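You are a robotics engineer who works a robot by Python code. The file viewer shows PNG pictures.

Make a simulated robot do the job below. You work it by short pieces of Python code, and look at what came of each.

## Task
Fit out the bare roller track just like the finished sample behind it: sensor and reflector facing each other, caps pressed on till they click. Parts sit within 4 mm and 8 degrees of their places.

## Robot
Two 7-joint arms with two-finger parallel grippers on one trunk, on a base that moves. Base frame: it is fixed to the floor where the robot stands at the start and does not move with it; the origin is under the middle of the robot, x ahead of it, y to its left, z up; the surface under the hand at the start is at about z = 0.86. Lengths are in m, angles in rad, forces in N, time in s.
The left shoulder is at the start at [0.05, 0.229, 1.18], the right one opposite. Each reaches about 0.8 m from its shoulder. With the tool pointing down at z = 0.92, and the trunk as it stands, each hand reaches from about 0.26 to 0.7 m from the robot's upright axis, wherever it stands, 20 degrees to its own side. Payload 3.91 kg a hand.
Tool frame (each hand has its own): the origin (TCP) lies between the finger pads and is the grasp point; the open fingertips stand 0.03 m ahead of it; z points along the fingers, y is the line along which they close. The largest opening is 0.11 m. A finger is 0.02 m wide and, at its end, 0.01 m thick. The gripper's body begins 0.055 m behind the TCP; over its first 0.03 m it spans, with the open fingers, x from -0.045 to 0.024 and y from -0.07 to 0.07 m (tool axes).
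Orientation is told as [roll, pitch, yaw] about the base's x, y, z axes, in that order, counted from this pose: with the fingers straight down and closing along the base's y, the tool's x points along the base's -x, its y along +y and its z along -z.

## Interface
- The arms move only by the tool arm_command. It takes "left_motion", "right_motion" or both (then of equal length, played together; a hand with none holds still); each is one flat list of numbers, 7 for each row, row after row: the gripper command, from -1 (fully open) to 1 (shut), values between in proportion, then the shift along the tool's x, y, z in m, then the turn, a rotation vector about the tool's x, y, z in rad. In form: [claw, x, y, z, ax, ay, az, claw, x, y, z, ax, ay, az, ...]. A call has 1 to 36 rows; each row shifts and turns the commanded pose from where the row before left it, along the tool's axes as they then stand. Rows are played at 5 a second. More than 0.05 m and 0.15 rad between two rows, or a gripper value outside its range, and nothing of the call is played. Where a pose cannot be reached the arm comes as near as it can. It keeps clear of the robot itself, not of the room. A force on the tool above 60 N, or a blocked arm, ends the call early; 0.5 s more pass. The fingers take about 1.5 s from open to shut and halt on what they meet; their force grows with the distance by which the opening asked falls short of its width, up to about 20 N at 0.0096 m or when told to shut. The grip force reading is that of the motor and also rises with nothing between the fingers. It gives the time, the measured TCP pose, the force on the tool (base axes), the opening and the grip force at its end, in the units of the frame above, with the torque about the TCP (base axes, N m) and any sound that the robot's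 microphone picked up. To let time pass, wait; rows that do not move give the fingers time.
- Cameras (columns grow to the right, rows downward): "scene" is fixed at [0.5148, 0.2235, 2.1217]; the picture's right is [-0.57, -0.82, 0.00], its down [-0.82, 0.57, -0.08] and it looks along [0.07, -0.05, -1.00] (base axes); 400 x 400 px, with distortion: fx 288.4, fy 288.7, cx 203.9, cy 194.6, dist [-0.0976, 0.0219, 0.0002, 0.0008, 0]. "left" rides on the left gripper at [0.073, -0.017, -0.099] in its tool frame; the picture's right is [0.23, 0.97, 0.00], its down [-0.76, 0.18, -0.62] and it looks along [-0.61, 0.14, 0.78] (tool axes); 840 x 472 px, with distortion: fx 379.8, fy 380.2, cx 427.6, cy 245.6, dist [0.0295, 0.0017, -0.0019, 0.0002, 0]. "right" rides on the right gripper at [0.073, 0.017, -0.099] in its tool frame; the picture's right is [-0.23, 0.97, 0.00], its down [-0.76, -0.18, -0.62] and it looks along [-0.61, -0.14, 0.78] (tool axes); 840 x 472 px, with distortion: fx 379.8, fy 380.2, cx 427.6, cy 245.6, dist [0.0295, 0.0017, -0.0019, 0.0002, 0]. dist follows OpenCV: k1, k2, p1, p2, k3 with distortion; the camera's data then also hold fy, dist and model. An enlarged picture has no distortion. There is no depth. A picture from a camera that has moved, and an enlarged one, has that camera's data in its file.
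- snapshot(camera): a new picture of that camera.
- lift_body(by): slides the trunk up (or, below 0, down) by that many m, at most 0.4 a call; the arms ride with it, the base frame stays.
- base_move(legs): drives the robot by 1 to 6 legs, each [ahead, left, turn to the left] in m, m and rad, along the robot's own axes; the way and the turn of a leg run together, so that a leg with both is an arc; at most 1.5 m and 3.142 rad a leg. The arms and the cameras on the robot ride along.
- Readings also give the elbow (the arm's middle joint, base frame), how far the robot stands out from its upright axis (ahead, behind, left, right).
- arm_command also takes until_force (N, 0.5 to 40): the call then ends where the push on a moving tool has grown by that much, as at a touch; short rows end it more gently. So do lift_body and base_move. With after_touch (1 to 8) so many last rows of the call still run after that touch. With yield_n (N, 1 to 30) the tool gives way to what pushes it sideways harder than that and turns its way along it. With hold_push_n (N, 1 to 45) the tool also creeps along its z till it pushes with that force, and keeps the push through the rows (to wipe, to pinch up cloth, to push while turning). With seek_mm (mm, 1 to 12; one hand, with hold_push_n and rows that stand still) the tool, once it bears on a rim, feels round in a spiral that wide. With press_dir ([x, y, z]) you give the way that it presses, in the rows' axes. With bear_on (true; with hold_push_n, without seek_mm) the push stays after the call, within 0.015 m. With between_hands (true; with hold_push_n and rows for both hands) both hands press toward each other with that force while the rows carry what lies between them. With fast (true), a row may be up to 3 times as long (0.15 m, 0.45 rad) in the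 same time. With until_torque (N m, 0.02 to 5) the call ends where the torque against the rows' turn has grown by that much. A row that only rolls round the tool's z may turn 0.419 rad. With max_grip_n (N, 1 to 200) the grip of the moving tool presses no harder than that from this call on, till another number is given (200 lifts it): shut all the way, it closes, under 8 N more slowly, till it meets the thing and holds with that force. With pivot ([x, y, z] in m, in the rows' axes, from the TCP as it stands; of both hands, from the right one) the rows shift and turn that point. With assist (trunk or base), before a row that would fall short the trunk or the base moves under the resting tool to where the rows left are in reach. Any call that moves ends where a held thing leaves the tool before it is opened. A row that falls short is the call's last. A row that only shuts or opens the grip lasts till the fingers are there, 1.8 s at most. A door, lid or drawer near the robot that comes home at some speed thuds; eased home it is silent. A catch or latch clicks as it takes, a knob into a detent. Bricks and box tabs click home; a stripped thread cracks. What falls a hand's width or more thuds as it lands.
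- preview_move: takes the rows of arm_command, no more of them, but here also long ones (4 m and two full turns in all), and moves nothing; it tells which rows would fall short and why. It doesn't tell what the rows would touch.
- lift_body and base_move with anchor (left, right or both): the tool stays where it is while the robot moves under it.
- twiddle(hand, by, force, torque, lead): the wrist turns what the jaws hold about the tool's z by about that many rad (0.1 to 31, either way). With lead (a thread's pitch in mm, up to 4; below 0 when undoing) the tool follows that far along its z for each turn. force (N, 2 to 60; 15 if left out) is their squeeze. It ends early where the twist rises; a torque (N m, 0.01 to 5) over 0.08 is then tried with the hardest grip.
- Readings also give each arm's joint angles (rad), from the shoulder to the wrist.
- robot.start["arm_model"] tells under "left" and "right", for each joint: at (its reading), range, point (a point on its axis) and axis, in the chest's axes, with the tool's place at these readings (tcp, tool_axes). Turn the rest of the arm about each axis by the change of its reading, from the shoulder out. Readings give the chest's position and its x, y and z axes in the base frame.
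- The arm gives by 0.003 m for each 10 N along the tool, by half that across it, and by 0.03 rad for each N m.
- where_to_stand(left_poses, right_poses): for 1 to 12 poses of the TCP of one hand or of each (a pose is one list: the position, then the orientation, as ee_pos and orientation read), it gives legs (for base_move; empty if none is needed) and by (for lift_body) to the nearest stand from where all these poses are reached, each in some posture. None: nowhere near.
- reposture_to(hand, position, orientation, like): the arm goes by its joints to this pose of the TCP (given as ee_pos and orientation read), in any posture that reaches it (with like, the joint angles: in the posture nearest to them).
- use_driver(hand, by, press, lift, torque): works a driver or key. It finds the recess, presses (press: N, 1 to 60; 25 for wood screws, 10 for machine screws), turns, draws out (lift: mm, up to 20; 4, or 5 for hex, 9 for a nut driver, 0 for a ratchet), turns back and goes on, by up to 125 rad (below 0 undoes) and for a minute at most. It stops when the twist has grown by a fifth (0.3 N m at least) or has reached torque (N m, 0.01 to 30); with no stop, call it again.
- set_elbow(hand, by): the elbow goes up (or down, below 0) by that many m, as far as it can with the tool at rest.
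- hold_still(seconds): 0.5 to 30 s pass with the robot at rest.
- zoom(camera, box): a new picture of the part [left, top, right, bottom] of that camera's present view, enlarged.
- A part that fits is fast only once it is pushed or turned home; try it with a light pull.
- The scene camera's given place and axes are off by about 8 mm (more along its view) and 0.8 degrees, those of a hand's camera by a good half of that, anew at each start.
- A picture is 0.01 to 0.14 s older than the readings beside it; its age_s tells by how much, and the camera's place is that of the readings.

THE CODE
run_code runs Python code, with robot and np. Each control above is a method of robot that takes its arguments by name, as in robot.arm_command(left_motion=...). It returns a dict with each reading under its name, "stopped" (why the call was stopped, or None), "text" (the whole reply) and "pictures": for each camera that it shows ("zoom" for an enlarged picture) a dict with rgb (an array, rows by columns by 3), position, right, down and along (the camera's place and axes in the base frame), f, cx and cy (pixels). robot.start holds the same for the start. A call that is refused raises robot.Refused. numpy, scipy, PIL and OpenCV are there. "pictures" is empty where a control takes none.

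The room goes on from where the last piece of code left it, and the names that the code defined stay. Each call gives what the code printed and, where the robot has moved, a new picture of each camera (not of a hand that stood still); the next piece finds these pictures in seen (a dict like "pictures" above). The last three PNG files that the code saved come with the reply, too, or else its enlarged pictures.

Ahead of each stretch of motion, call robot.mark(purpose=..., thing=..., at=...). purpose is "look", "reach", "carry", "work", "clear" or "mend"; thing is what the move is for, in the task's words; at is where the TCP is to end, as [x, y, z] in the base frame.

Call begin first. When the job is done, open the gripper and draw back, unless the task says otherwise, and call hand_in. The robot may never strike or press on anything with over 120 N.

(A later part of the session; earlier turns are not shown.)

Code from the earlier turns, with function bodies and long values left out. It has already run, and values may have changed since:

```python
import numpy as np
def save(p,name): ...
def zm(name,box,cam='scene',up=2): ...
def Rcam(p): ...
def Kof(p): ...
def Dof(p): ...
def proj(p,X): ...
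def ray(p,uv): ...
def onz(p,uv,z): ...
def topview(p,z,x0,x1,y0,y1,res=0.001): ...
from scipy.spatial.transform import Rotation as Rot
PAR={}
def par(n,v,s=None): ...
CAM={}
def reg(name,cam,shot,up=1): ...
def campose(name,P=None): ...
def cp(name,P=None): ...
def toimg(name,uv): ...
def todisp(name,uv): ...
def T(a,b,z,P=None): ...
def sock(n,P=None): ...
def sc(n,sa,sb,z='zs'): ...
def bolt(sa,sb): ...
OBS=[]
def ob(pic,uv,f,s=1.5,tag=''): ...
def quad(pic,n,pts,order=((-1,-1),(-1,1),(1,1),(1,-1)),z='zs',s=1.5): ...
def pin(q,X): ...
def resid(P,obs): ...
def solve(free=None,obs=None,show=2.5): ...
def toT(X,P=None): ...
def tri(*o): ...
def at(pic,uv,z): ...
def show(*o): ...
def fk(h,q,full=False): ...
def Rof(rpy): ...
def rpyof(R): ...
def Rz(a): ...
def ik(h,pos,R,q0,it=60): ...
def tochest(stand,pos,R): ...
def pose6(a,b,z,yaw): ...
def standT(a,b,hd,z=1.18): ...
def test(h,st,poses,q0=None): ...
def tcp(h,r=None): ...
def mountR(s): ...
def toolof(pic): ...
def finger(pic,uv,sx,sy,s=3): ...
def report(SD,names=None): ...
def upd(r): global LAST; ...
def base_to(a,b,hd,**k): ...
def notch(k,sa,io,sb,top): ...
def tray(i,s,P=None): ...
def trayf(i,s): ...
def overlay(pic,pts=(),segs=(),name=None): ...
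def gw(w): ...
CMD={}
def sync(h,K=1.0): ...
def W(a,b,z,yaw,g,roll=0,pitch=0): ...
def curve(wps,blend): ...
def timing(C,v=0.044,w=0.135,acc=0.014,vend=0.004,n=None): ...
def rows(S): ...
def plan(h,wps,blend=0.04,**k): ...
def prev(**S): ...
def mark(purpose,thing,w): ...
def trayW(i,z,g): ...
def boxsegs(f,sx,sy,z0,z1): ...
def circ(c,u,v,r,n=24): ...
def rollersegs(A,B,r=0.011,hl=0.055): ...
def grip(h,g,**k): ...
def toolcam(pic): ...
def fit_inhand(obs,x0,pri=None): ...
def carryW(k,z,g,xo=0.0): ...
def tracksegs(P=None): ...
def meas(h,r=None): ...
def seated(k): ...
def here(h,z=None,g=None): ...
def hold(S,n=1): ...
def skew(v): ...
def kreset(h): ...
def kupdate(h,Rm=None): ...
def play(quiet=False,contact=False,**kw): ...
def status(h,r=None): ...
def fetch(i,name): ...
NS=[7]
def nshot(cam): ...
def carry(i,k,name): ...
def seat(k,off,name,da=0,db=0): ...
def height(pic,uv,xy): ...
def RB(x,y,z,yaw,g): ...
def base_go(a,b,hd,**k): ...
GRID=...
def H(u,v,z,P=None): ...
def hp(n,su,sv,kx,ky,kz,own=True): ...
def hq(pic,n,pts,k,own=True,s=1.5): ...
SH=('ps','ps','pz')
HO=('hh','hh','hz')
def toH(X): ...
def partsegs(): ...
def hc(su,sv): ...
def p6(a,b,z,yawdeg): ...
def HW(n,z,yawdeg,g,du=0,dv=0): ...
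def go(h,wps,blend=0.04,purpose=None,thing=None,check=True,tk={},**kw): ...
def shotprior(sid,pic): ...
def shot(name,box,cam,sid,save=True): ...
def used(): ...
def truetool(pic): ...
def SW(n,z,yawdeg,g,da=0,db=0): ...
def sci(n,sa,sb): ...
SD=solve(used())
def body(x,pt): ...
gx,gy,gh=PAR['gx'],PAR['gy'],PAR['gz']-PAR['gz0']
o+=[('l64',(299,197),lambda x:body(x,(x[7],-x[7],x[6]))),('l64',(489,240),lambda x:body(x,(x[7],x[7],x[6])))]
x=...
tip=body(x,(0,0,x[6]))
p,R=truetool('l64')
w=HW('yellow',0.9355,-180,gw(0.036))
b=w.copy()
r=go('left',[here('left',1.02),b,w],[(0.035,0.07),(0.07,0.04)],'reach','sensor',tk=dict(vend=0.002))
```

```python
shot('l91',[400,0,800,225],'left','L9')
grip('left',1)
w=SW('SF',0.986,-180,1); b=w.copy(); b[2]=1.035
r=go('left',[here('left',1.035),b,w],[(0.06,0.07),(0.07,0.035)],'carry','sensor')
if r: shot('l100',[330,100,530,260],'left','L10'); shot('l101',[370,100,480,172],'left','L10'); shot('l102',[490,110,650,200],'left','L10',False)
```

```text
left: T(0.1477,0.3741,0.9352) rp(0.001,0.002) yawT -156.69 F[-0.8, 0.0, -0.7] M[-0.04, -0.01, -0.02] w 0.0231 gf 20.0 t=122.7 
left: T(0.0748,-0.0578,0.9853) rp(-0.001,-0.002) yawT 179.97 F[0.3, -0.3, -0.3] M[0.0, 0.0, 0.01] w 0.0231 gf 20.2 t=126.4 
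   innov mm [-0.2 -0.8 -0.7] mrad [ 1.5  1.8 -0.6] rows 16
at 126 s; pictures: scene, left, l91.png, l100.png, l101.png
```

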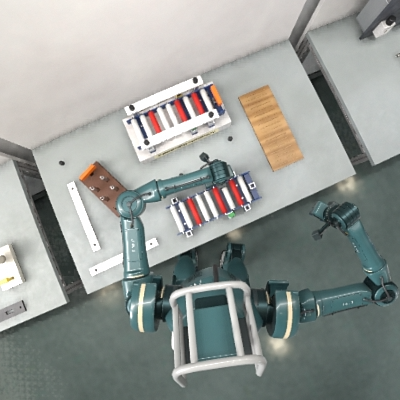

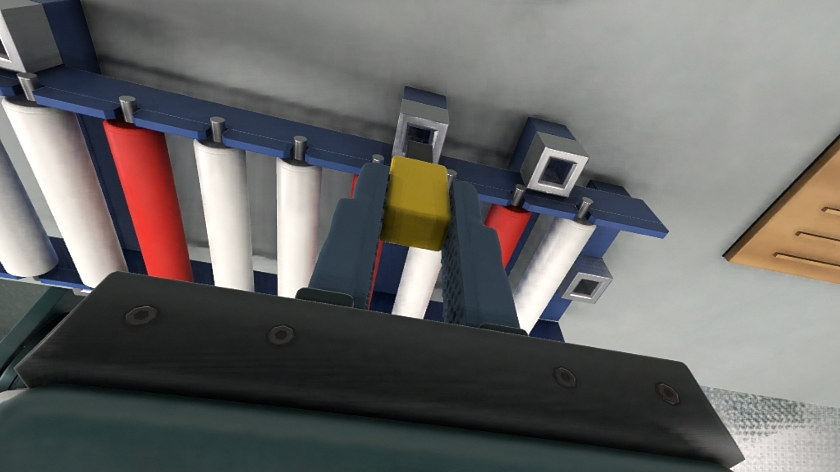

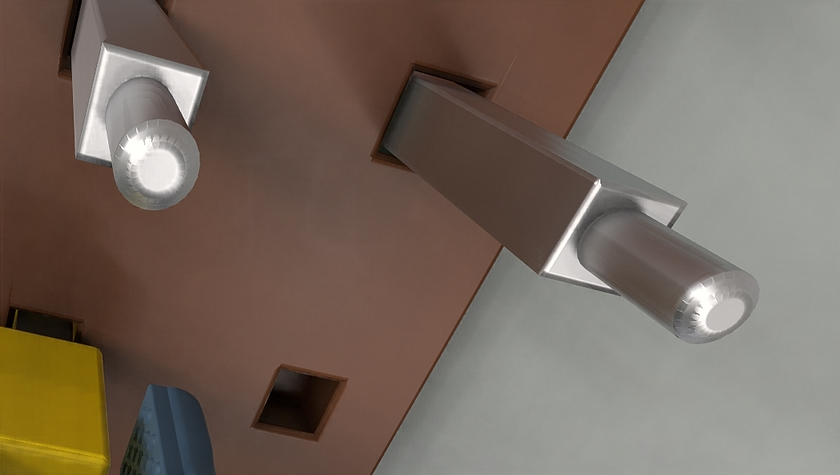

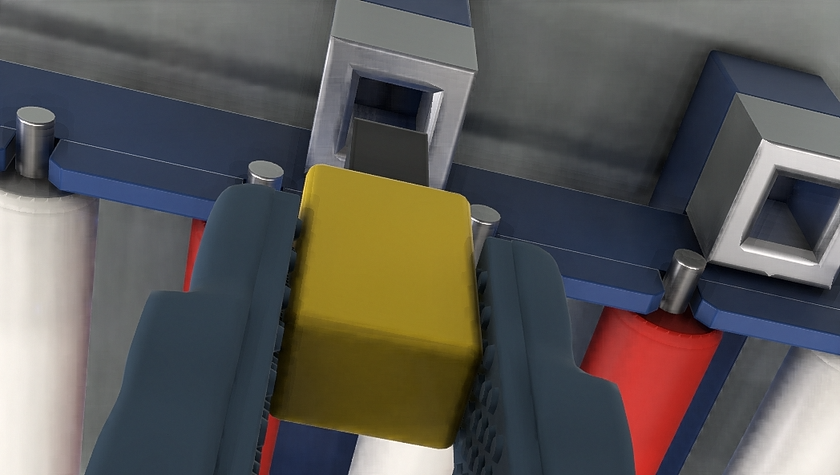

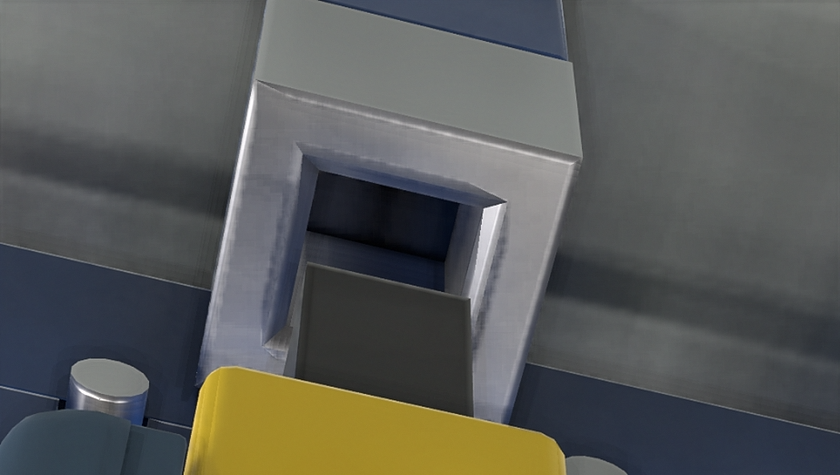

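```python
def localize(pic):
    sid=CAM[pic][1]; solve([f'{sid}_{k}{i}' for k in 'tw' for i in range(3)],[o for o in OBS if CAM[o[0]][1]==sid],show=3); return truetool(pic)
def tipoff(pic,uvs,ztip,n,half=0.006):
    q=toolcam(pic); X=onz(q,uvs,ztip); c=X.mean(0)-[half,0,0]; print('tip in tool',c,'width',np.linalg.norm(X[0]-X[1]).round(4))
    p,R=localize(pic); t=toT(p+R@c)[0]; a,b=sock(n); d=t[:2]-[a,b]
    print('tip off mm',(d*1000).round(2),'z',t[2].round(4),'tcp',toT(p)[0],'cmd',toT(CMD[CAM[pic][0]][:3])[0]); return d,t[2]
def insert(n,d,dz,thing,h='left',f=9):
    w=here(h); w[:3]+=Rz(PAR['th'])@[-d[0],-d[1],0]; w0=w.copy(); w0[2]-=0.004; w[2]-=dz
    return go(h,[w0,w],0.003,purpose='carry',thing=thing,tk=dict(v=0.005,vend=0.002),until_force=f,contact=True)
quad('l101','SF',[None,(197,386),(256,80),(582,159)],s=3); ob('l101',(318,170),sci('SF',1,1),3,'in'); ob('l101',(484,207),sci('SF',1,-1),3,'in')
d,zt=tipoff('l101',[(307,262),(471,299)],0.0711,'SF')
if np.abs(d).max()<0.002: r=insert('SF',d,zt-0.8820,'sensor')
```

```text
tip in tool [-0.0018  0.      0.0711] width 0.0122
rms 0.27977989306662343
tip off mm [-2.11  0.19] z 0.9141 tcp [ 0.0748 -0.0569  0.9852] cmd [ 0.0749 -0.0572  0.9858]
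at 126 s; pictures: none, as the robot has not moved
```

```python
r=insert('SF',d*0.95,zt-0.8820,'sensor')
```

```text
left: T(0.0760,-0.0584,0.9534) rp(0.002,-0.002) yawT 179.91 F[-3.0, 0.2, 1.1] M[0.02, 0.16, 0.03] w 0.0231 gf 19.1 t=128.1 
   innov mm [-0.9 -1.1 -0.2] mrad [-2.4  1.9 -1.4] rows 7
at 128 s; pictures: scene, left
```

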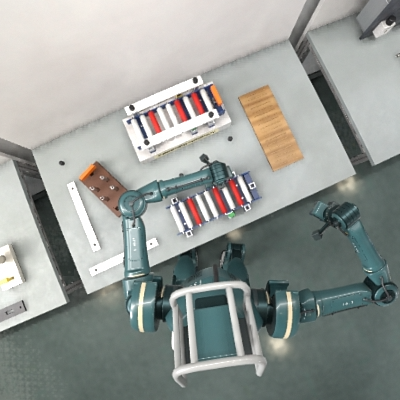

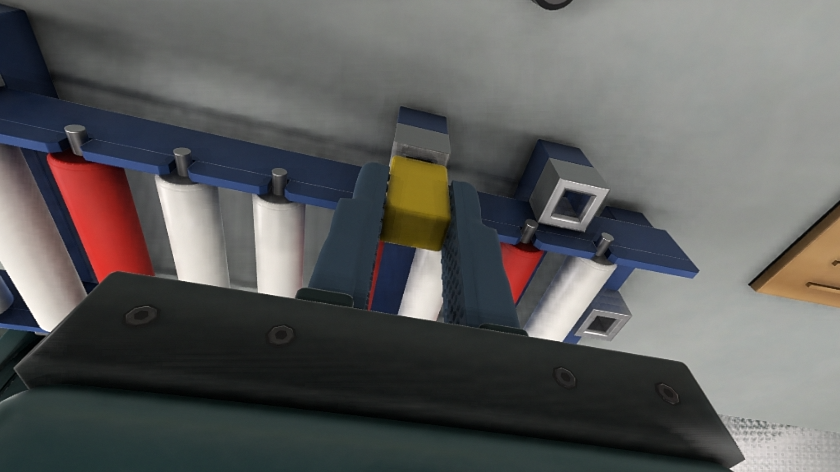

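```python
hq('l91','A',[None,(538,274),(598,178),(687,204)],SH,s=2); hq('l91','C',[None,(75,158),(103,41),(209,71)],SH,s=2)
ob('l91',(725,314),hp('A',0,0,'ps','ps','pt'),3,'pinA'); ob('l91',(159,170),hp('C',0,0,'ps','ps','pt'),3,'pinC')
hq('l91','green',[(317,441),(251,427),(279,364),(348,379)],HO,False,2); hq('l91','A',[None,(370,160),(413,62),(497,86)],HO,False,2)
SD=solve(used()); report(SD,['ha','hb','hth','hz','pz','pt','ps','ox','oy','th','zs','z0','left_t0','left_t1','left_t2','left_w0','left_w1','left_w2'])
mark('clear','sensor',CMD['left']); grip('left',gw(0.036))
w=HW('stop',0.9415,-180,gw(0.094)); b=w.copy(); b[2]=1.04
r=go('left',[here('left',1.04),b,w],[(0.05,0.07),(0.07,0.05)],'reach','end stop',tk=dict(vend=0.002))
if r: shot('l110',[260,60,600,251],'left','L11',False); overlay('l110',[],partsegs())
```

```text
rms 0.5135401672822821
ha 0.2413±0.0003 | hb 0.3833±0.0003 | hth 0.4088±0.0013 | hz 0.8796±0.0009 | pz 0.9405±0.0009 | pt 0.9618±0.0009 | ps 0.0059±0.0000 | ox 0.5477±0.0003 | oy 0.1727±0.0003 | th -0.1866±0.0009 | zs 0.9042±0.0008 | z0 0.8598±0.0009 | left_t0 0.0044±0.0002 | left_t1 0.0003±0.0004 | left_t2 -0.0063±0.0006 | left_w0 0.0074±0.0013 | left_w1 0.0018±0.0011 | left_w2 -0.0060±0.0009
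left: T(0.0774,-0.0577,0.9535) rp(0.001,-0.002) yawT 179.97 F[0.5, 0.3, -0.1] M[0.02, -0.01, -0.01] w 0.0365 gf 0.0 t=128.9 
left: T(0.3330,0.4239,0.9413) rp(-0.002,0.000) yawT -156.79 F[0.2, 0.6, 0.7] M[0.01, 0.01, 0.01] w 0.0936 gf 0.0 t=133.2 
   innov mm [-0.   0.6 -0.2] mrad [ 1.9  0.4 -3.7] rows 20
at 133 s; pictures: scene, left, l110.png
```

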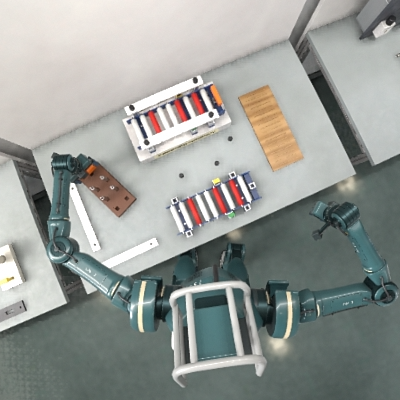

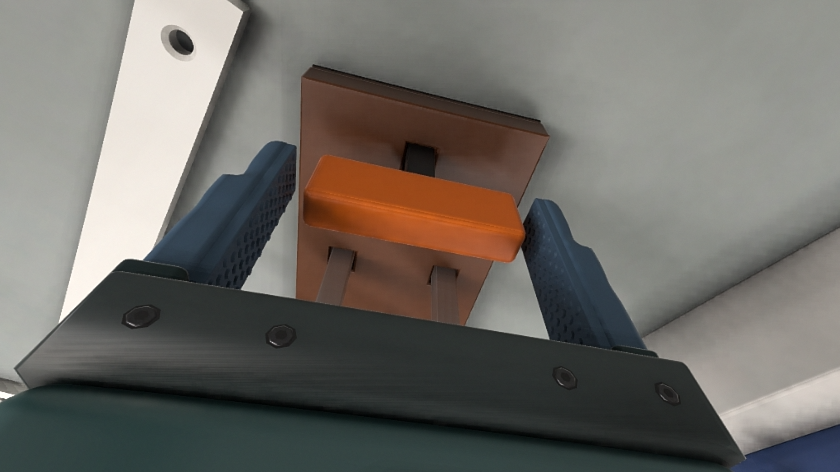

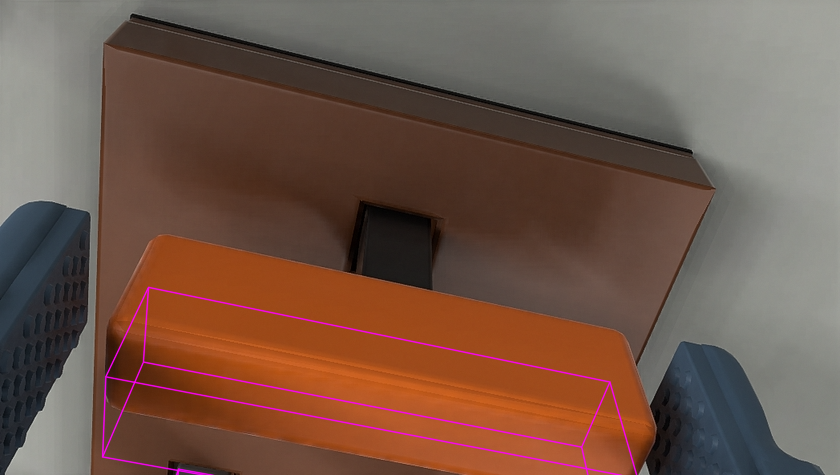

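```python
def partsegs():
    s=[]
    for n in 'ABCD': u,v=GRID[n]; s+=boxsegs(lambda x,y,z:H(u+x+PAR['du'+n],v+y+PAR['dv'+n],z),0.006,0.006,PAR['hz'],PAR['pz'])
    s+=boxsegs(lambda x,y,z:H(0.1+x+PAR['dustop'],y+PAR['dvstop'],z),PAR['sx'],PAR['sy'],PAR['sz0'],PAR['sz'])
    return s
overlay('l110',[],partsegs())
r=grip('left',1)
if 0.075<r['left_grip_width']<0.082:
    w=SW('ST',0.992,-90,1); b=w.copy(); b[2]=1.065
    r=go('left',[here('left',1.065),b,w],[(0.085,0.04),(0.05,0.045)],'carry','end stop')
    if r: shot('l120',[280,70,580,239],'left','L12'); shot('l121',[370,90,480,162],'left','L12'); print(r['left_joint angles'])
```

```text
left: T(0.3321,0.4243,0.9426) rp(-0.002,0.001) yawT -156.37 F[-0.2, 0.6, 0.2] M[0.01, 0.0, -0.03] w 0.0795 gf 19.3 t=134.3 
left: T(0.0000,-0.1892,0.9914) rp(-0.001,0.002) yawT -89.63 F[0.0, 0.3, -0.5] M[-0.01, 0.03, -0.02] w 0.0795 gf 19.8 t=139.3 
   innov mm [ 0.   0.8 -0.6] mrad [2.  1.  6.4] rows 23
[1.653, -0.291, -1.696, 0.916, 1.724, -1.503, 0.096]
at 139 s; pictures: scene, left, l110.png, l120.png, l121.png
```

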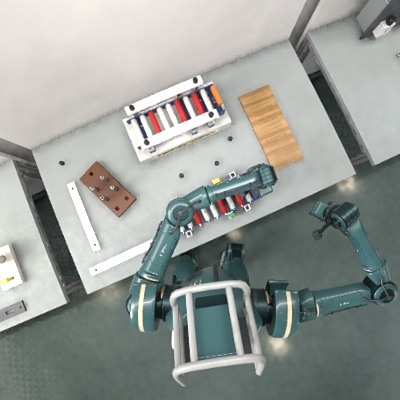

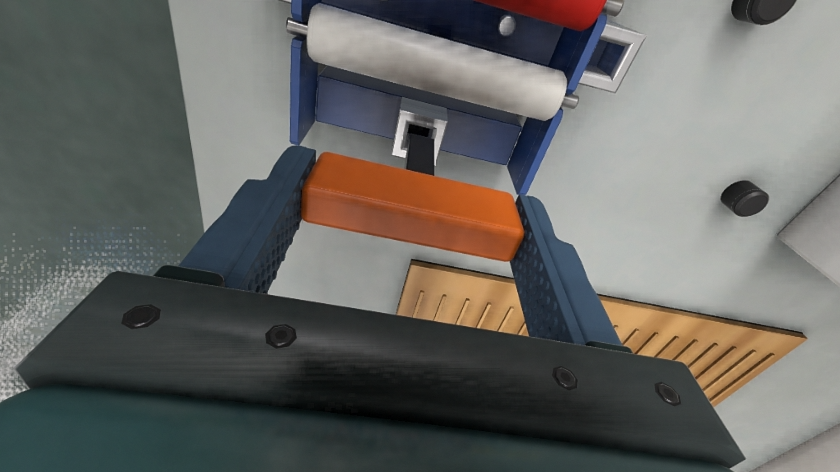

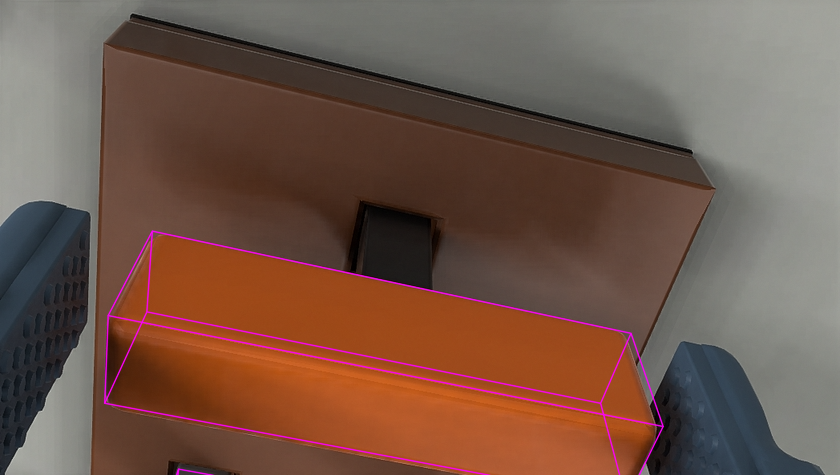

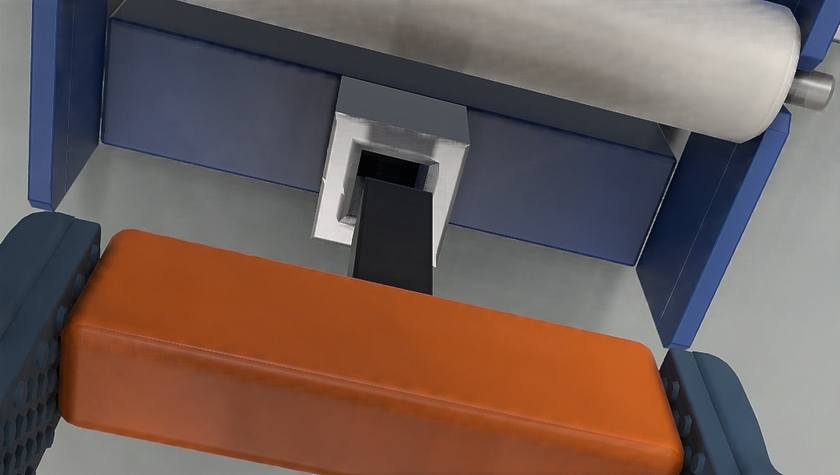

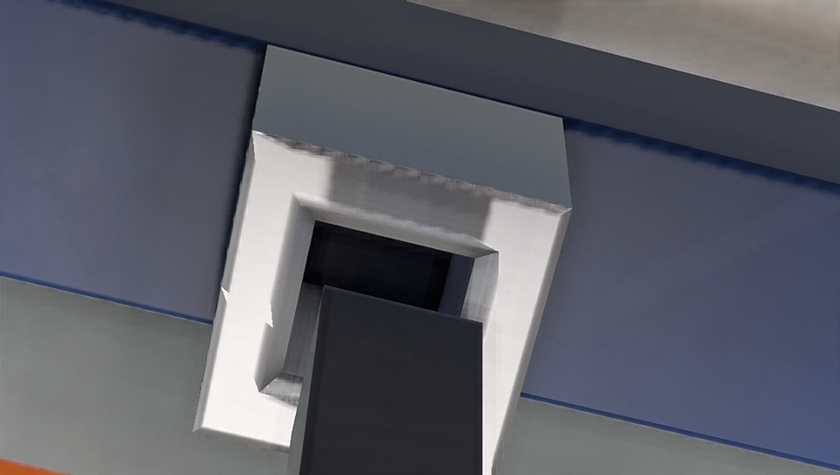

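```python
quad('l121','ST',[(193,431),(252,129),(572,209)],s=3); quad('l121','ST',[None,(267,44),(563,117)],z='zc',s=3); ob('l121',(315,220),sci('ST',-1,1),3,'in'); ob('l121',(474,258),sci('ST',1,1),3,'in')
d,zt=tipoff('l121',[(322,285),(482,322)],0.0778,'ST')
if np.abs(d).max()<0.003: r=insert('ST',d*0.9,zt-0.8822,'end stop')
```

```text
tip in tool [-0.0011  0.0007  0.0778] width 0.0122
rms 0.4477582256901004
tip off mm [ 0.91 -0.33] z 0.9134 tcp [ 0.0003 -0.1894  0.9912] cmd [ 0.0001 -0.1899  0.9918]
left: T(-0.0001,-0.1896,0.9616) rp(-0.001,0.001) yawT -89.65 F[0.5, 0.3, -0.1] M[-0.02, 0.02, -0.01] w 0.0795 gf 19.8 t=141.1 
   innov mm [ 0.6 -0.1  1. ] mrad [0.2 1.4 5.7] rows 7
at 141 s; pictures: scene, left
```

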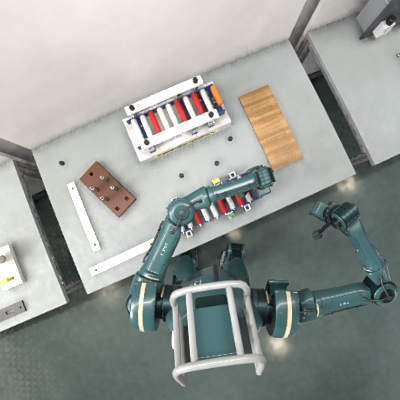

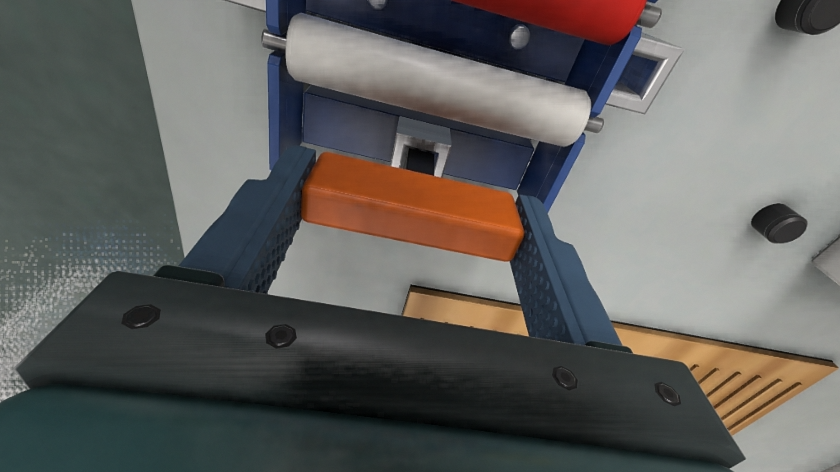

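```python
mark('clear','end stop',CMD['left']); grip('left',gw(0.092))
shot('l130',[720,0,840,70],'left','L13',False); shot('l131',[720,190,840,258],'left','L13',False)
ZP=0.9445
def getpost(n,zt=1.03):
    w=HW(n,ZP,-90,gw(0.028)); b=w.copy(); b[2]=zt
    r=go('left',[here('left',zt),b,w],[(0.04,0.07),(0.06,0.04)],'reach','post',tk=dict(vend=0.002))
    if not r or r['stopped']: return None
    e=toH(meas('left')[:3])[0]-np.r_[GRID[n],ZP]; print('pick err',(e*1000).round(1))
    if np.abs(e).max()>0.003: return None
    r=grip('left',1); return meas('left')[2]-0.8640 if 0.009<r['left_grip_width']<0.014 else None
def bringpost(n,zt):
    w=SW(n,0.9140+zt,-90,1); b=w.copy(); b[2]=1.068
    r=go('left',[here('left',1.068),b,w],[(0.08,0.035),(0.06,0.045)],'carry','post')
    if r:
        nm,sid=nshot('left'); shot(nm+'0',[320,70,540,290],'left',sid); shot(nm+'1',[370,88,480,160],'left',sid); print(nm)
NS[0]=13
ztip=getpost('B'); print(ztip)
if ztip: bringpost('PF2',ztip)
```

```text
left: T(-0.0001,-0.1895,0.9615) rp(-0.001,0.000) yawT -89.66 F[0.4, -0.7, 1.2] M[-0.05, 0.0, 0.0] w 0.092 gf 0.0 t=141.7 
left: T(0.2806,0.3683,0.9454) rp(0.000,-0.007) yawT -66.44 F[0.7, 0.8, -0.7] M[-0.03, -0.02, -0.01] w 0.028 gf 0.1 t=146.5 
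   innov mm [-0.   0.7  0.9] mrad [-6.5 -3.3  2.5] rows 21
pick err [0.2 0.6 0.9]
left: T(0.2806,0.3683,0.9452) rp(0.000,-0.007) yawT -66.44 F[0.2, -0.5, 0.6] M[0.02, 0.03, -0.02] w 0.0115 gf 20.2 t=147.3 
0.08117873970451017
left: T(0.0756,-0.1336,0.9962) rp(-0.004,-0.000) yawT -89.92 F[-0.1, 0.0, -0.4] M[-0.02, -0.01, 0.0] w 0.0115 gf 20.1 t=151.7 
   innov mm [ 0.7 -0.6  1. ] mrad [-0.3  4.   1.3] rows 20
l14
at 152 s; pictures: scene, left, l140.png, l141.png
```

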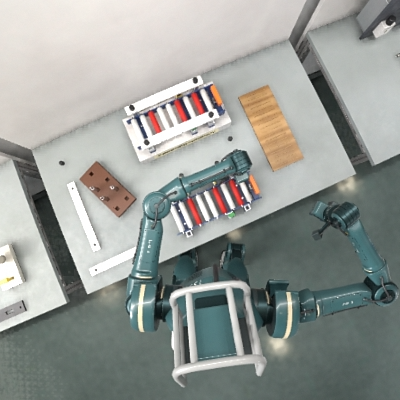

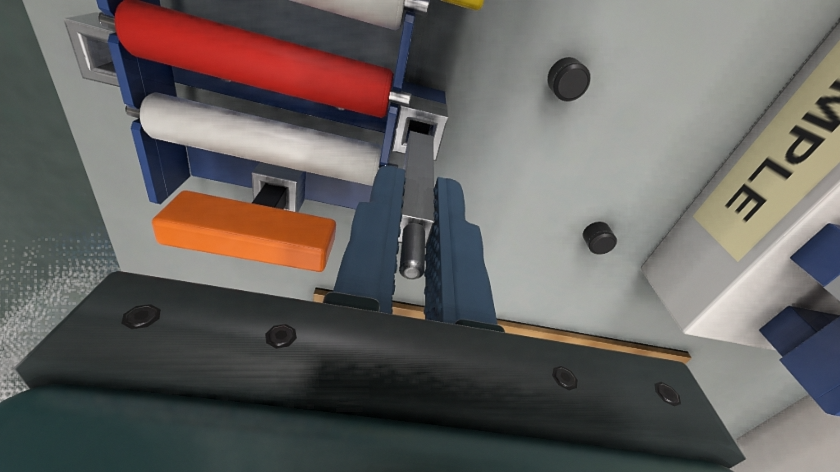

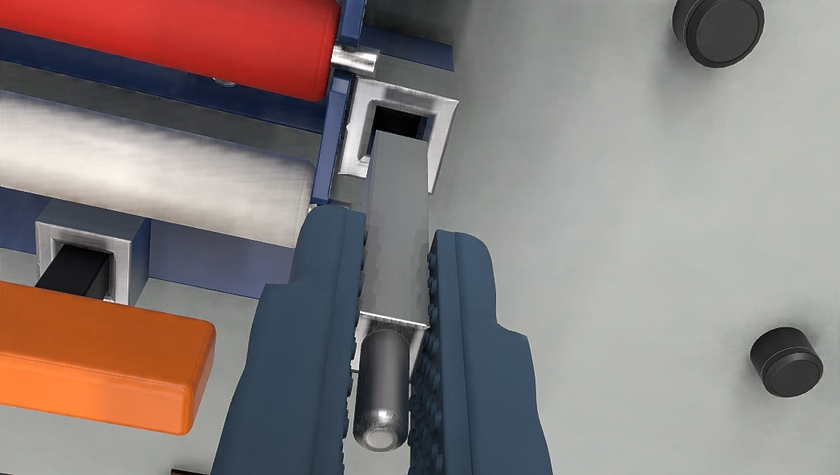

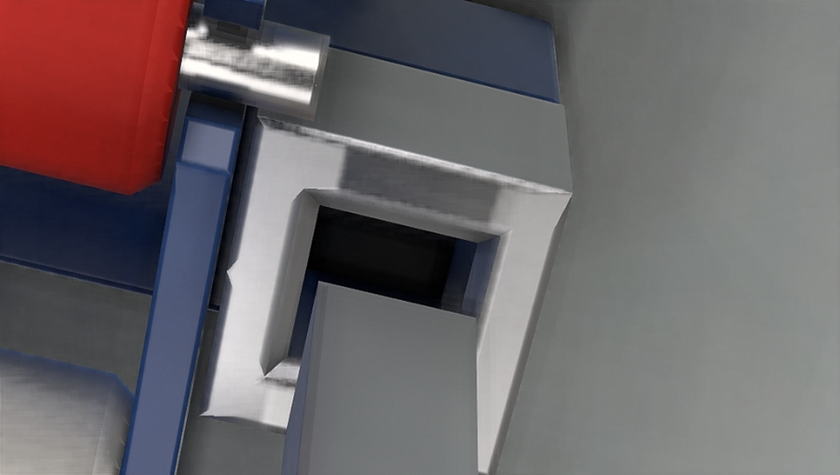

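```python
def postpicks(pic,n,tl,tr,bl,il,ir):
    quad(pic,n,[bl,tl,tr],s=3)
    if il: ob(pic,il,sci(n,-1,1),3,'in')
    if ir: ob(pic,ir,sci(n,1,1),3,'in')
shot('l142',[520,45,640,113],'left','L14',False); shot('l143',[545,205,665,273],'left','L14',False)
postpicks('l141','PF2',(259,115),(573,193),(199,414),(319,205),(477,243))
d,zt=tipoff('l141',[(318,281),(476,317)],ztip,'PF2')
if np.abs(d).max()<0.003: r=insert('PF2',d*0.9,zt-0.8820,'post')
```

```text
tip in tool [-0.0012  0.0003  0.0812] width 0.0122
rms 0.4555407360241876
tip off mm [ 0.44 -1.05] z 0.9145 tcp [ 0.0754 -0.1329  0.9957] cmd [ 0.0752 -0.1331  0.9955]
left: T(0.0747,-0.1323,0.9642) rp(-0.004,-0.005) yawT -89.95 F[0.1, -1.7, 0.3] M[-0.15, 0.05, 0.02] w 0.0115 gf 19.8 t=153.4 
   innov mm [-0.1 -0.1  1.2] mrad [-4.9  3.6  0.5] rows 7
at 153 s; pictures: scene, left, 317_zoom.png, 318_zoom.png
```

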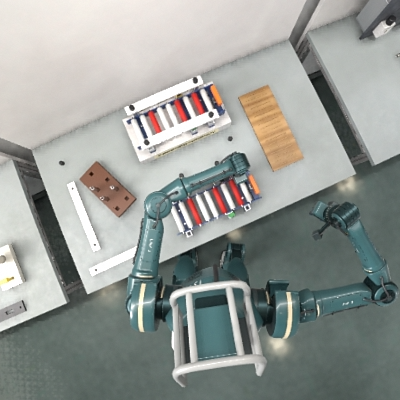

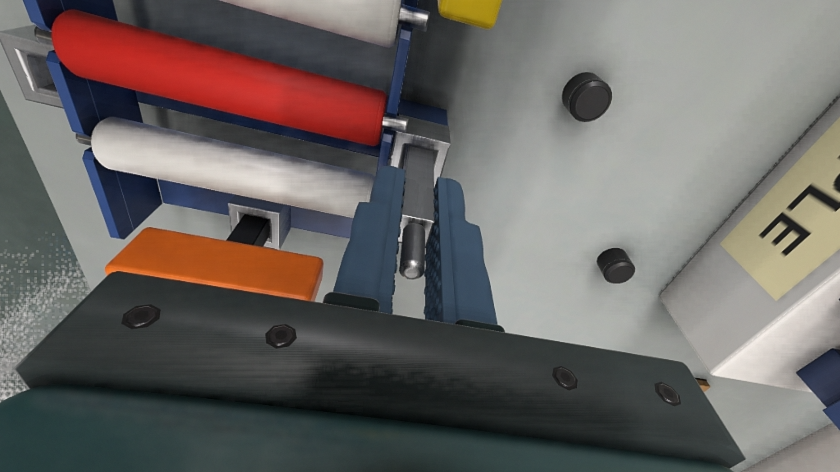

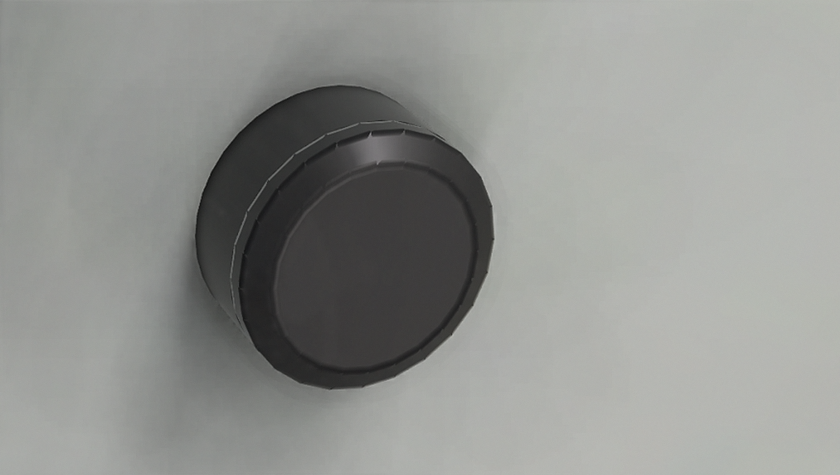

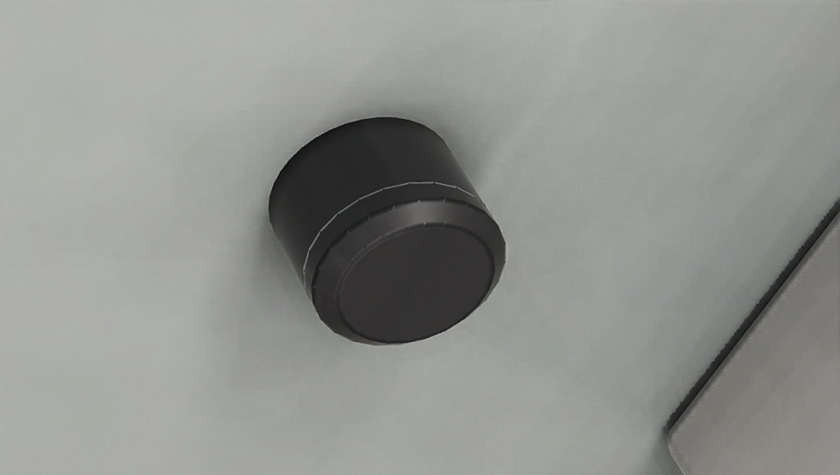

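```python
def getpost(n,zt=1.05):
    w=HW(n,ZP,-90,gw(0.028),dv=-0.0007); b=w.copy(); b[2]=zt
    r=go('left',[here('left',zt),b,w],[(0.04,0.07),(0.06,0.04)],'reach','post',tk=dict(vend=0.002))
    if not r or r['stopped']: return None
    e=toH(meas('left')[:3])[0]-np.r_[GRID[n],ZP]; print('pick err',(e*1000).round(1))
    if np.abs(e).max()>0.003: return None
    r=grip('left',1); return meas('left')[2]-0.8640 if 0.009<r['left_grip_width']<0.014 else None
mark('clear','post',CMD['left']); grip('left',gw(0.028))
ztip=getpost('D'); print(ztip)
if ztip: bringpost('PN2',ztip)
```

```text
left: T(0.0746,-0.1321,0.9632) rp(0.001,0.002) yawT -89.88 F[0.6, -0.5, 0.4] M[-0.01, 0.0, -0.03] w 0.0284 gf 0.0 t=154.0 
left: T(0.2564,0.4215,0.9440) rp(-0.002,-0.001) yawT -66.33 F[-0.3, -0.7, 1.0] M[0.04, 0.0, -0.04] w 0.0284 gf 0.1 t=158.7 
   innov mm [-0.9 -0.6 -0.5] mrad [-1.8  1.5  4.3] rows 21
pick err [-0.9 -1.  -0.5]
left: T(0.2564,0.4219,0.9440) rp(-0.002,-0.001) yawT -66.34 F[-0.1, -0.1, 0.1] M[-0.04, 0.01, -0.01] w 0.0117 gf 20.1 t=159.4 
0.08003505191302673
left: T(-0.0753,-0.1331,0.9947) rp(0.005,-0.001) yawT -89.92 F[-0.3, 0.5, -0.9] M[0.02, 0.02, 0.01] w 0.0117 gf 20.2 t=164.3 
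   innov mm [-0.4 -0.1  0.7] mrad [-0.9 -5.1  1.4] rows 22
l15
at 164 s; pictures: scene, left, l150.png, l151.png
```

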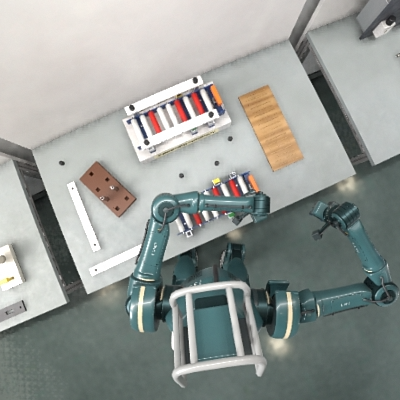

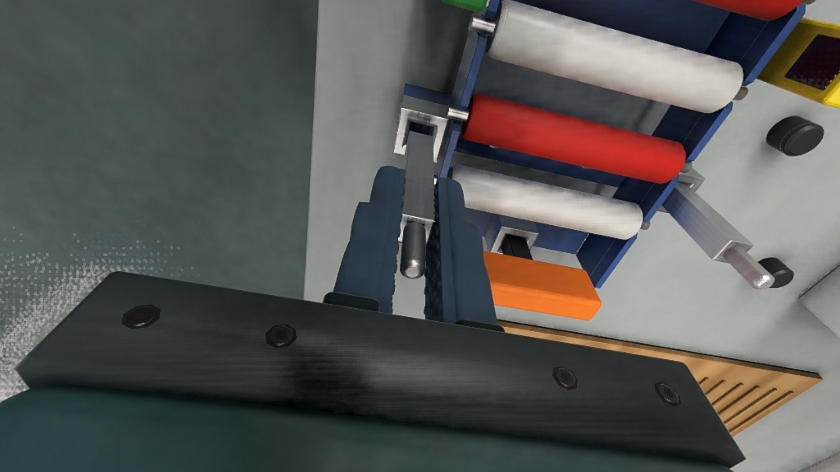

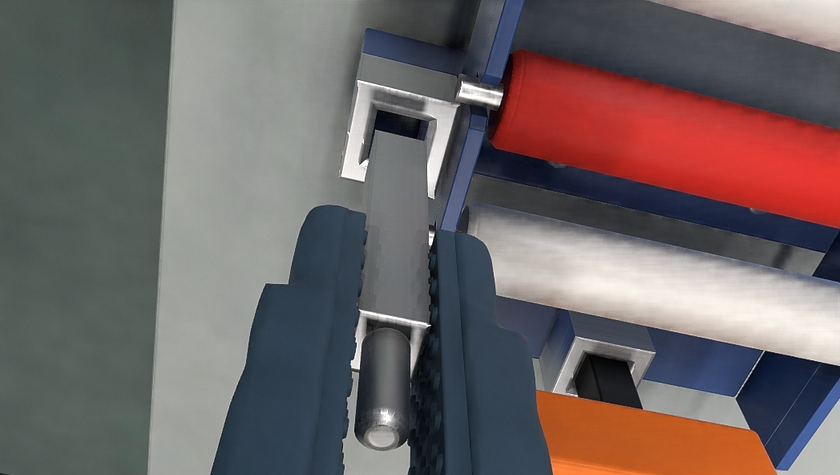

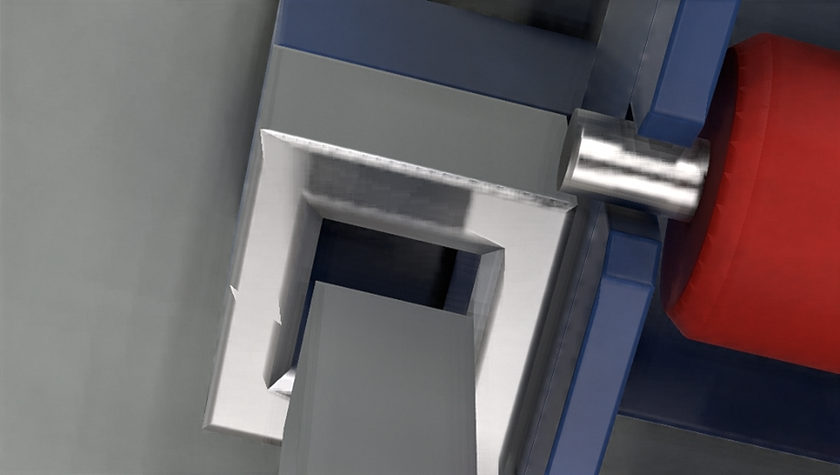

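```python
shot('l152',[660,160,820,300],'left','L15',False)
postpicks('l151','PN2',(261,128),(578,207),(202,429),(323,218),(481,255))
d,zt=tipoff('l151',[(315,280),(473,316)],ztip,'PN2')
def finishpost(n,d,zt):
    if np.abs(d).max()>0.003: return False
    r=insert(n,d*0.9,zt-0.8820,'post')
    if r is None or r['stopped'] and meas('left')[2]>0.969: return False
    mark('clear','post',CMD['left']); grip('left',gw(0.028)); return True
if finishpost('PN2',d,zt):
    ztip=getpost('A'); print(ztip)
    if ztip: bringpost('PF1',ztip)
```

```text
tip in tool [-0.0007 -0.      0.08  ] width 0.0121
rms 0.4816653665137819
tip off mm [-0.39 -0.17] z 0.9141 tcp [-0.0758 -0.1324  0.9941] cmd [-0.0751 -0.133   0.9942]
left: T(-0.0757,-0.1338,0.9636) rp(0.003,-0.001) yawT -89.89 F[0.2, 0.5, 0.8] M[0.01, 0.03, -0.01] w 0.0117 gf 19.8 t=166.0 
   innov mm [-1.  -0.9  1.5] mrad [-0.8 -2.9  2. ] rows 7
left: T(-0.0745,-0.1331,0.9619) rp(0.005,-0.001) yawT -89.86 F[-0.5, 0.7, -0.7] M[0.0, -0.04, 0.01] w 0.0288 gf 0.0 t=166.6 
left: T(0.2246,0.3441,0.9445) rp(0.001,0.003) yawT -66.61 F[0.0, 0.0, -0.1] M[-0.01, 0.02, 0.01] w 0.0288 gf 0.1 t=171.0 
   innov mm [-1.4  0.9 -0. ] mrad [ 3.4  0.4 -0.4] rows 20
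pick err [-0.9  0.7 -0. ]
left: T(0.2248,0.3437,0.9452) rp(0.001,0.002) yawT -66.65 F[-0.1, 0.4, 0.4] M[0.02, 0.03, -0.02] w 0.0115 gf 20.2 t=171.8 
0.08123798199390009
left: T(0.0750,0.1328,0.9954) rp(0.004,0.002) yawT -89.95 F[-1.0, 0.0, -1.2] M[0.01, -0.01, 0.01] w 0.0115 gf 19.9 t=174.9 
   innov mm [ 0.  -0.2  0.2] mrad [ 1.6 -4.   0.8] rows 13
l16
at 175 s; pictures: scene, left, l160.png, l161.png
```

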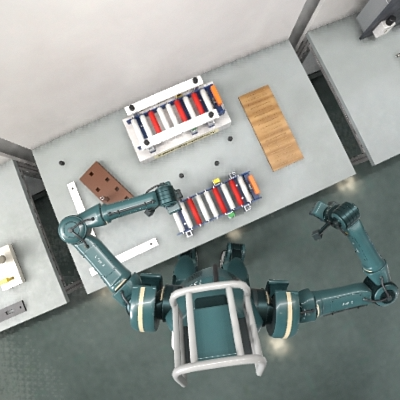

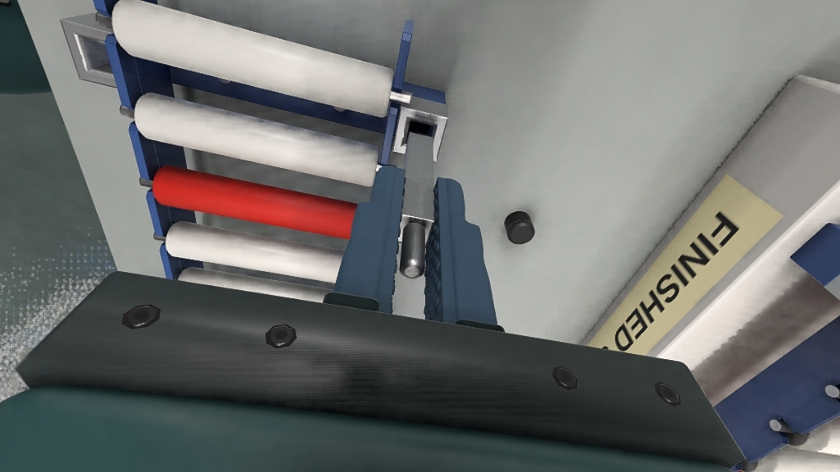

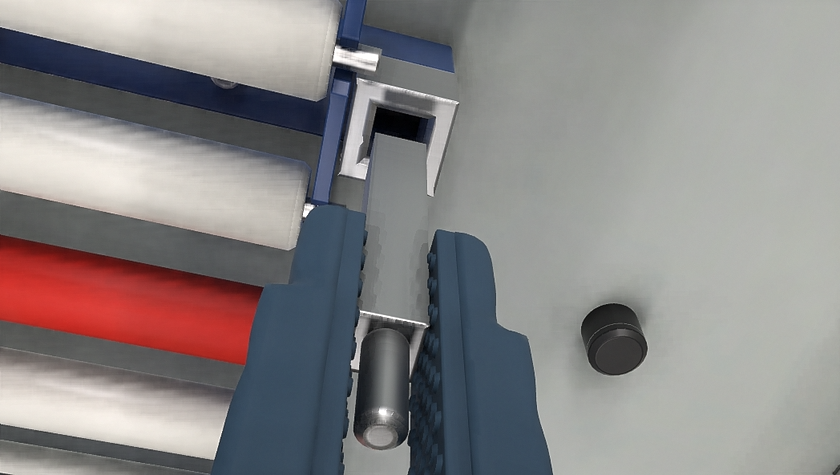

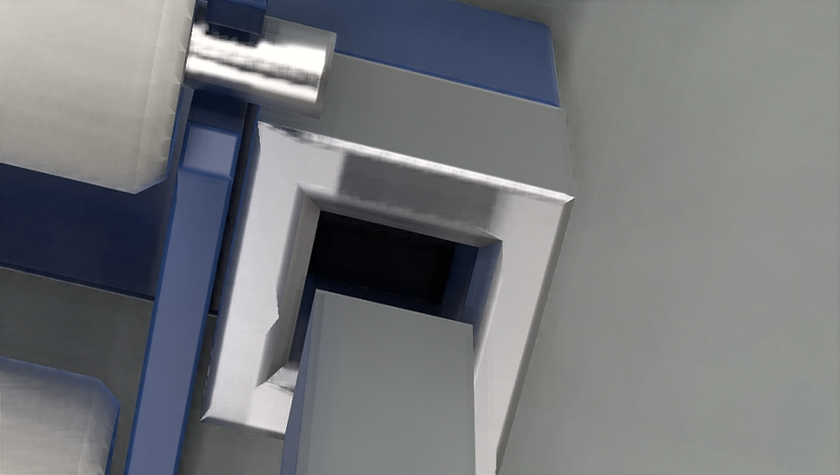

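```python
shot('l162',[460,195,580,263],'left','L16',False)
postpicks('l161','PF1',(258,120),(575,198),(200,420),(320,210),(478,248))
d,zt=tipoff('l161',[(315,288),(473,324)],ztip,'PF1')
if finishpost('PF1',d,zt):
    ztip=getpost('C',1.04); print(ztip)
    if ztip:
        w=W(0.14,0.31,1.05,np.radians(-75),1)
        r=go('left',[here('left',1.04),w],[(0.06,0.06)],'carry','post')
        nm,sid=nshot('left'); print(nm)
```

```text
tip in tool [-0.0018  0.0002  0.0812] width 0.0123
rms 0.5039943509917758
tip off mm [ 0.15 -1.52] z 0.9138 tcp [0.0746 0.1331 0.995 ] cmd [0.075  0.133  0.9953]
left: T(0.0752,0.1339,0.9635) rp(0.003,-0.003) yawT -89.90 F[-1.0, -1.9, -0.3] M[-0.13, 0.01, -0.04] w 0.0115 gf 20.4 t=176.6 
   innov mm [ 0.3 -0.4 -0. ] mrad [-3.4 -2.2  1.7] rows 7
left: T(0.0750,0.1352,0.9644) rp(0.003,-0.004) yawT -89.91 F[0.3, 0.1, -0.3] M[0.02, -0.01, 0.01] w 0.0283 gf 0.0 t=177.2 
left: T(0.2020,0.3994,0.9445) rp(0.002,-0.000) yawT -66.61 F[-0.4, -0.1, 0.4] M[0.03, 0.01, -0.01] w 0.0283 gf 0.0 t=180.3 
   innov mm [-0.2  1.3 -0. ] mrad [ 0.8 -1.9 -0.6] rows 14
pick err [ 0.4  0.4 -0. ]
left: T(0.2024,0.3981,0.9451) rp(0.002,0.000) yawT -66.60 F[-1.0, 0.5, -0.1] M[0.03, -0.03, 0.0] w 0.0115 gf 20.4 t=181.1 
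0.0811279531475747
left: T(0.1388,0.3105,1.0502) rp(-0.002,0.005) yawT -75.07 F[-0.2, 0.5, -0.8] M[-0.03, -0.01, 0.01] w 0.0115 gf 19.6 t=183.2 
   innov mm [-1.2  0.5  0.2] mrad [ 4.3  2.9 -1.2] rows 8
l17
at 183 s; pictures: scene, left, 353_zoom.png
```

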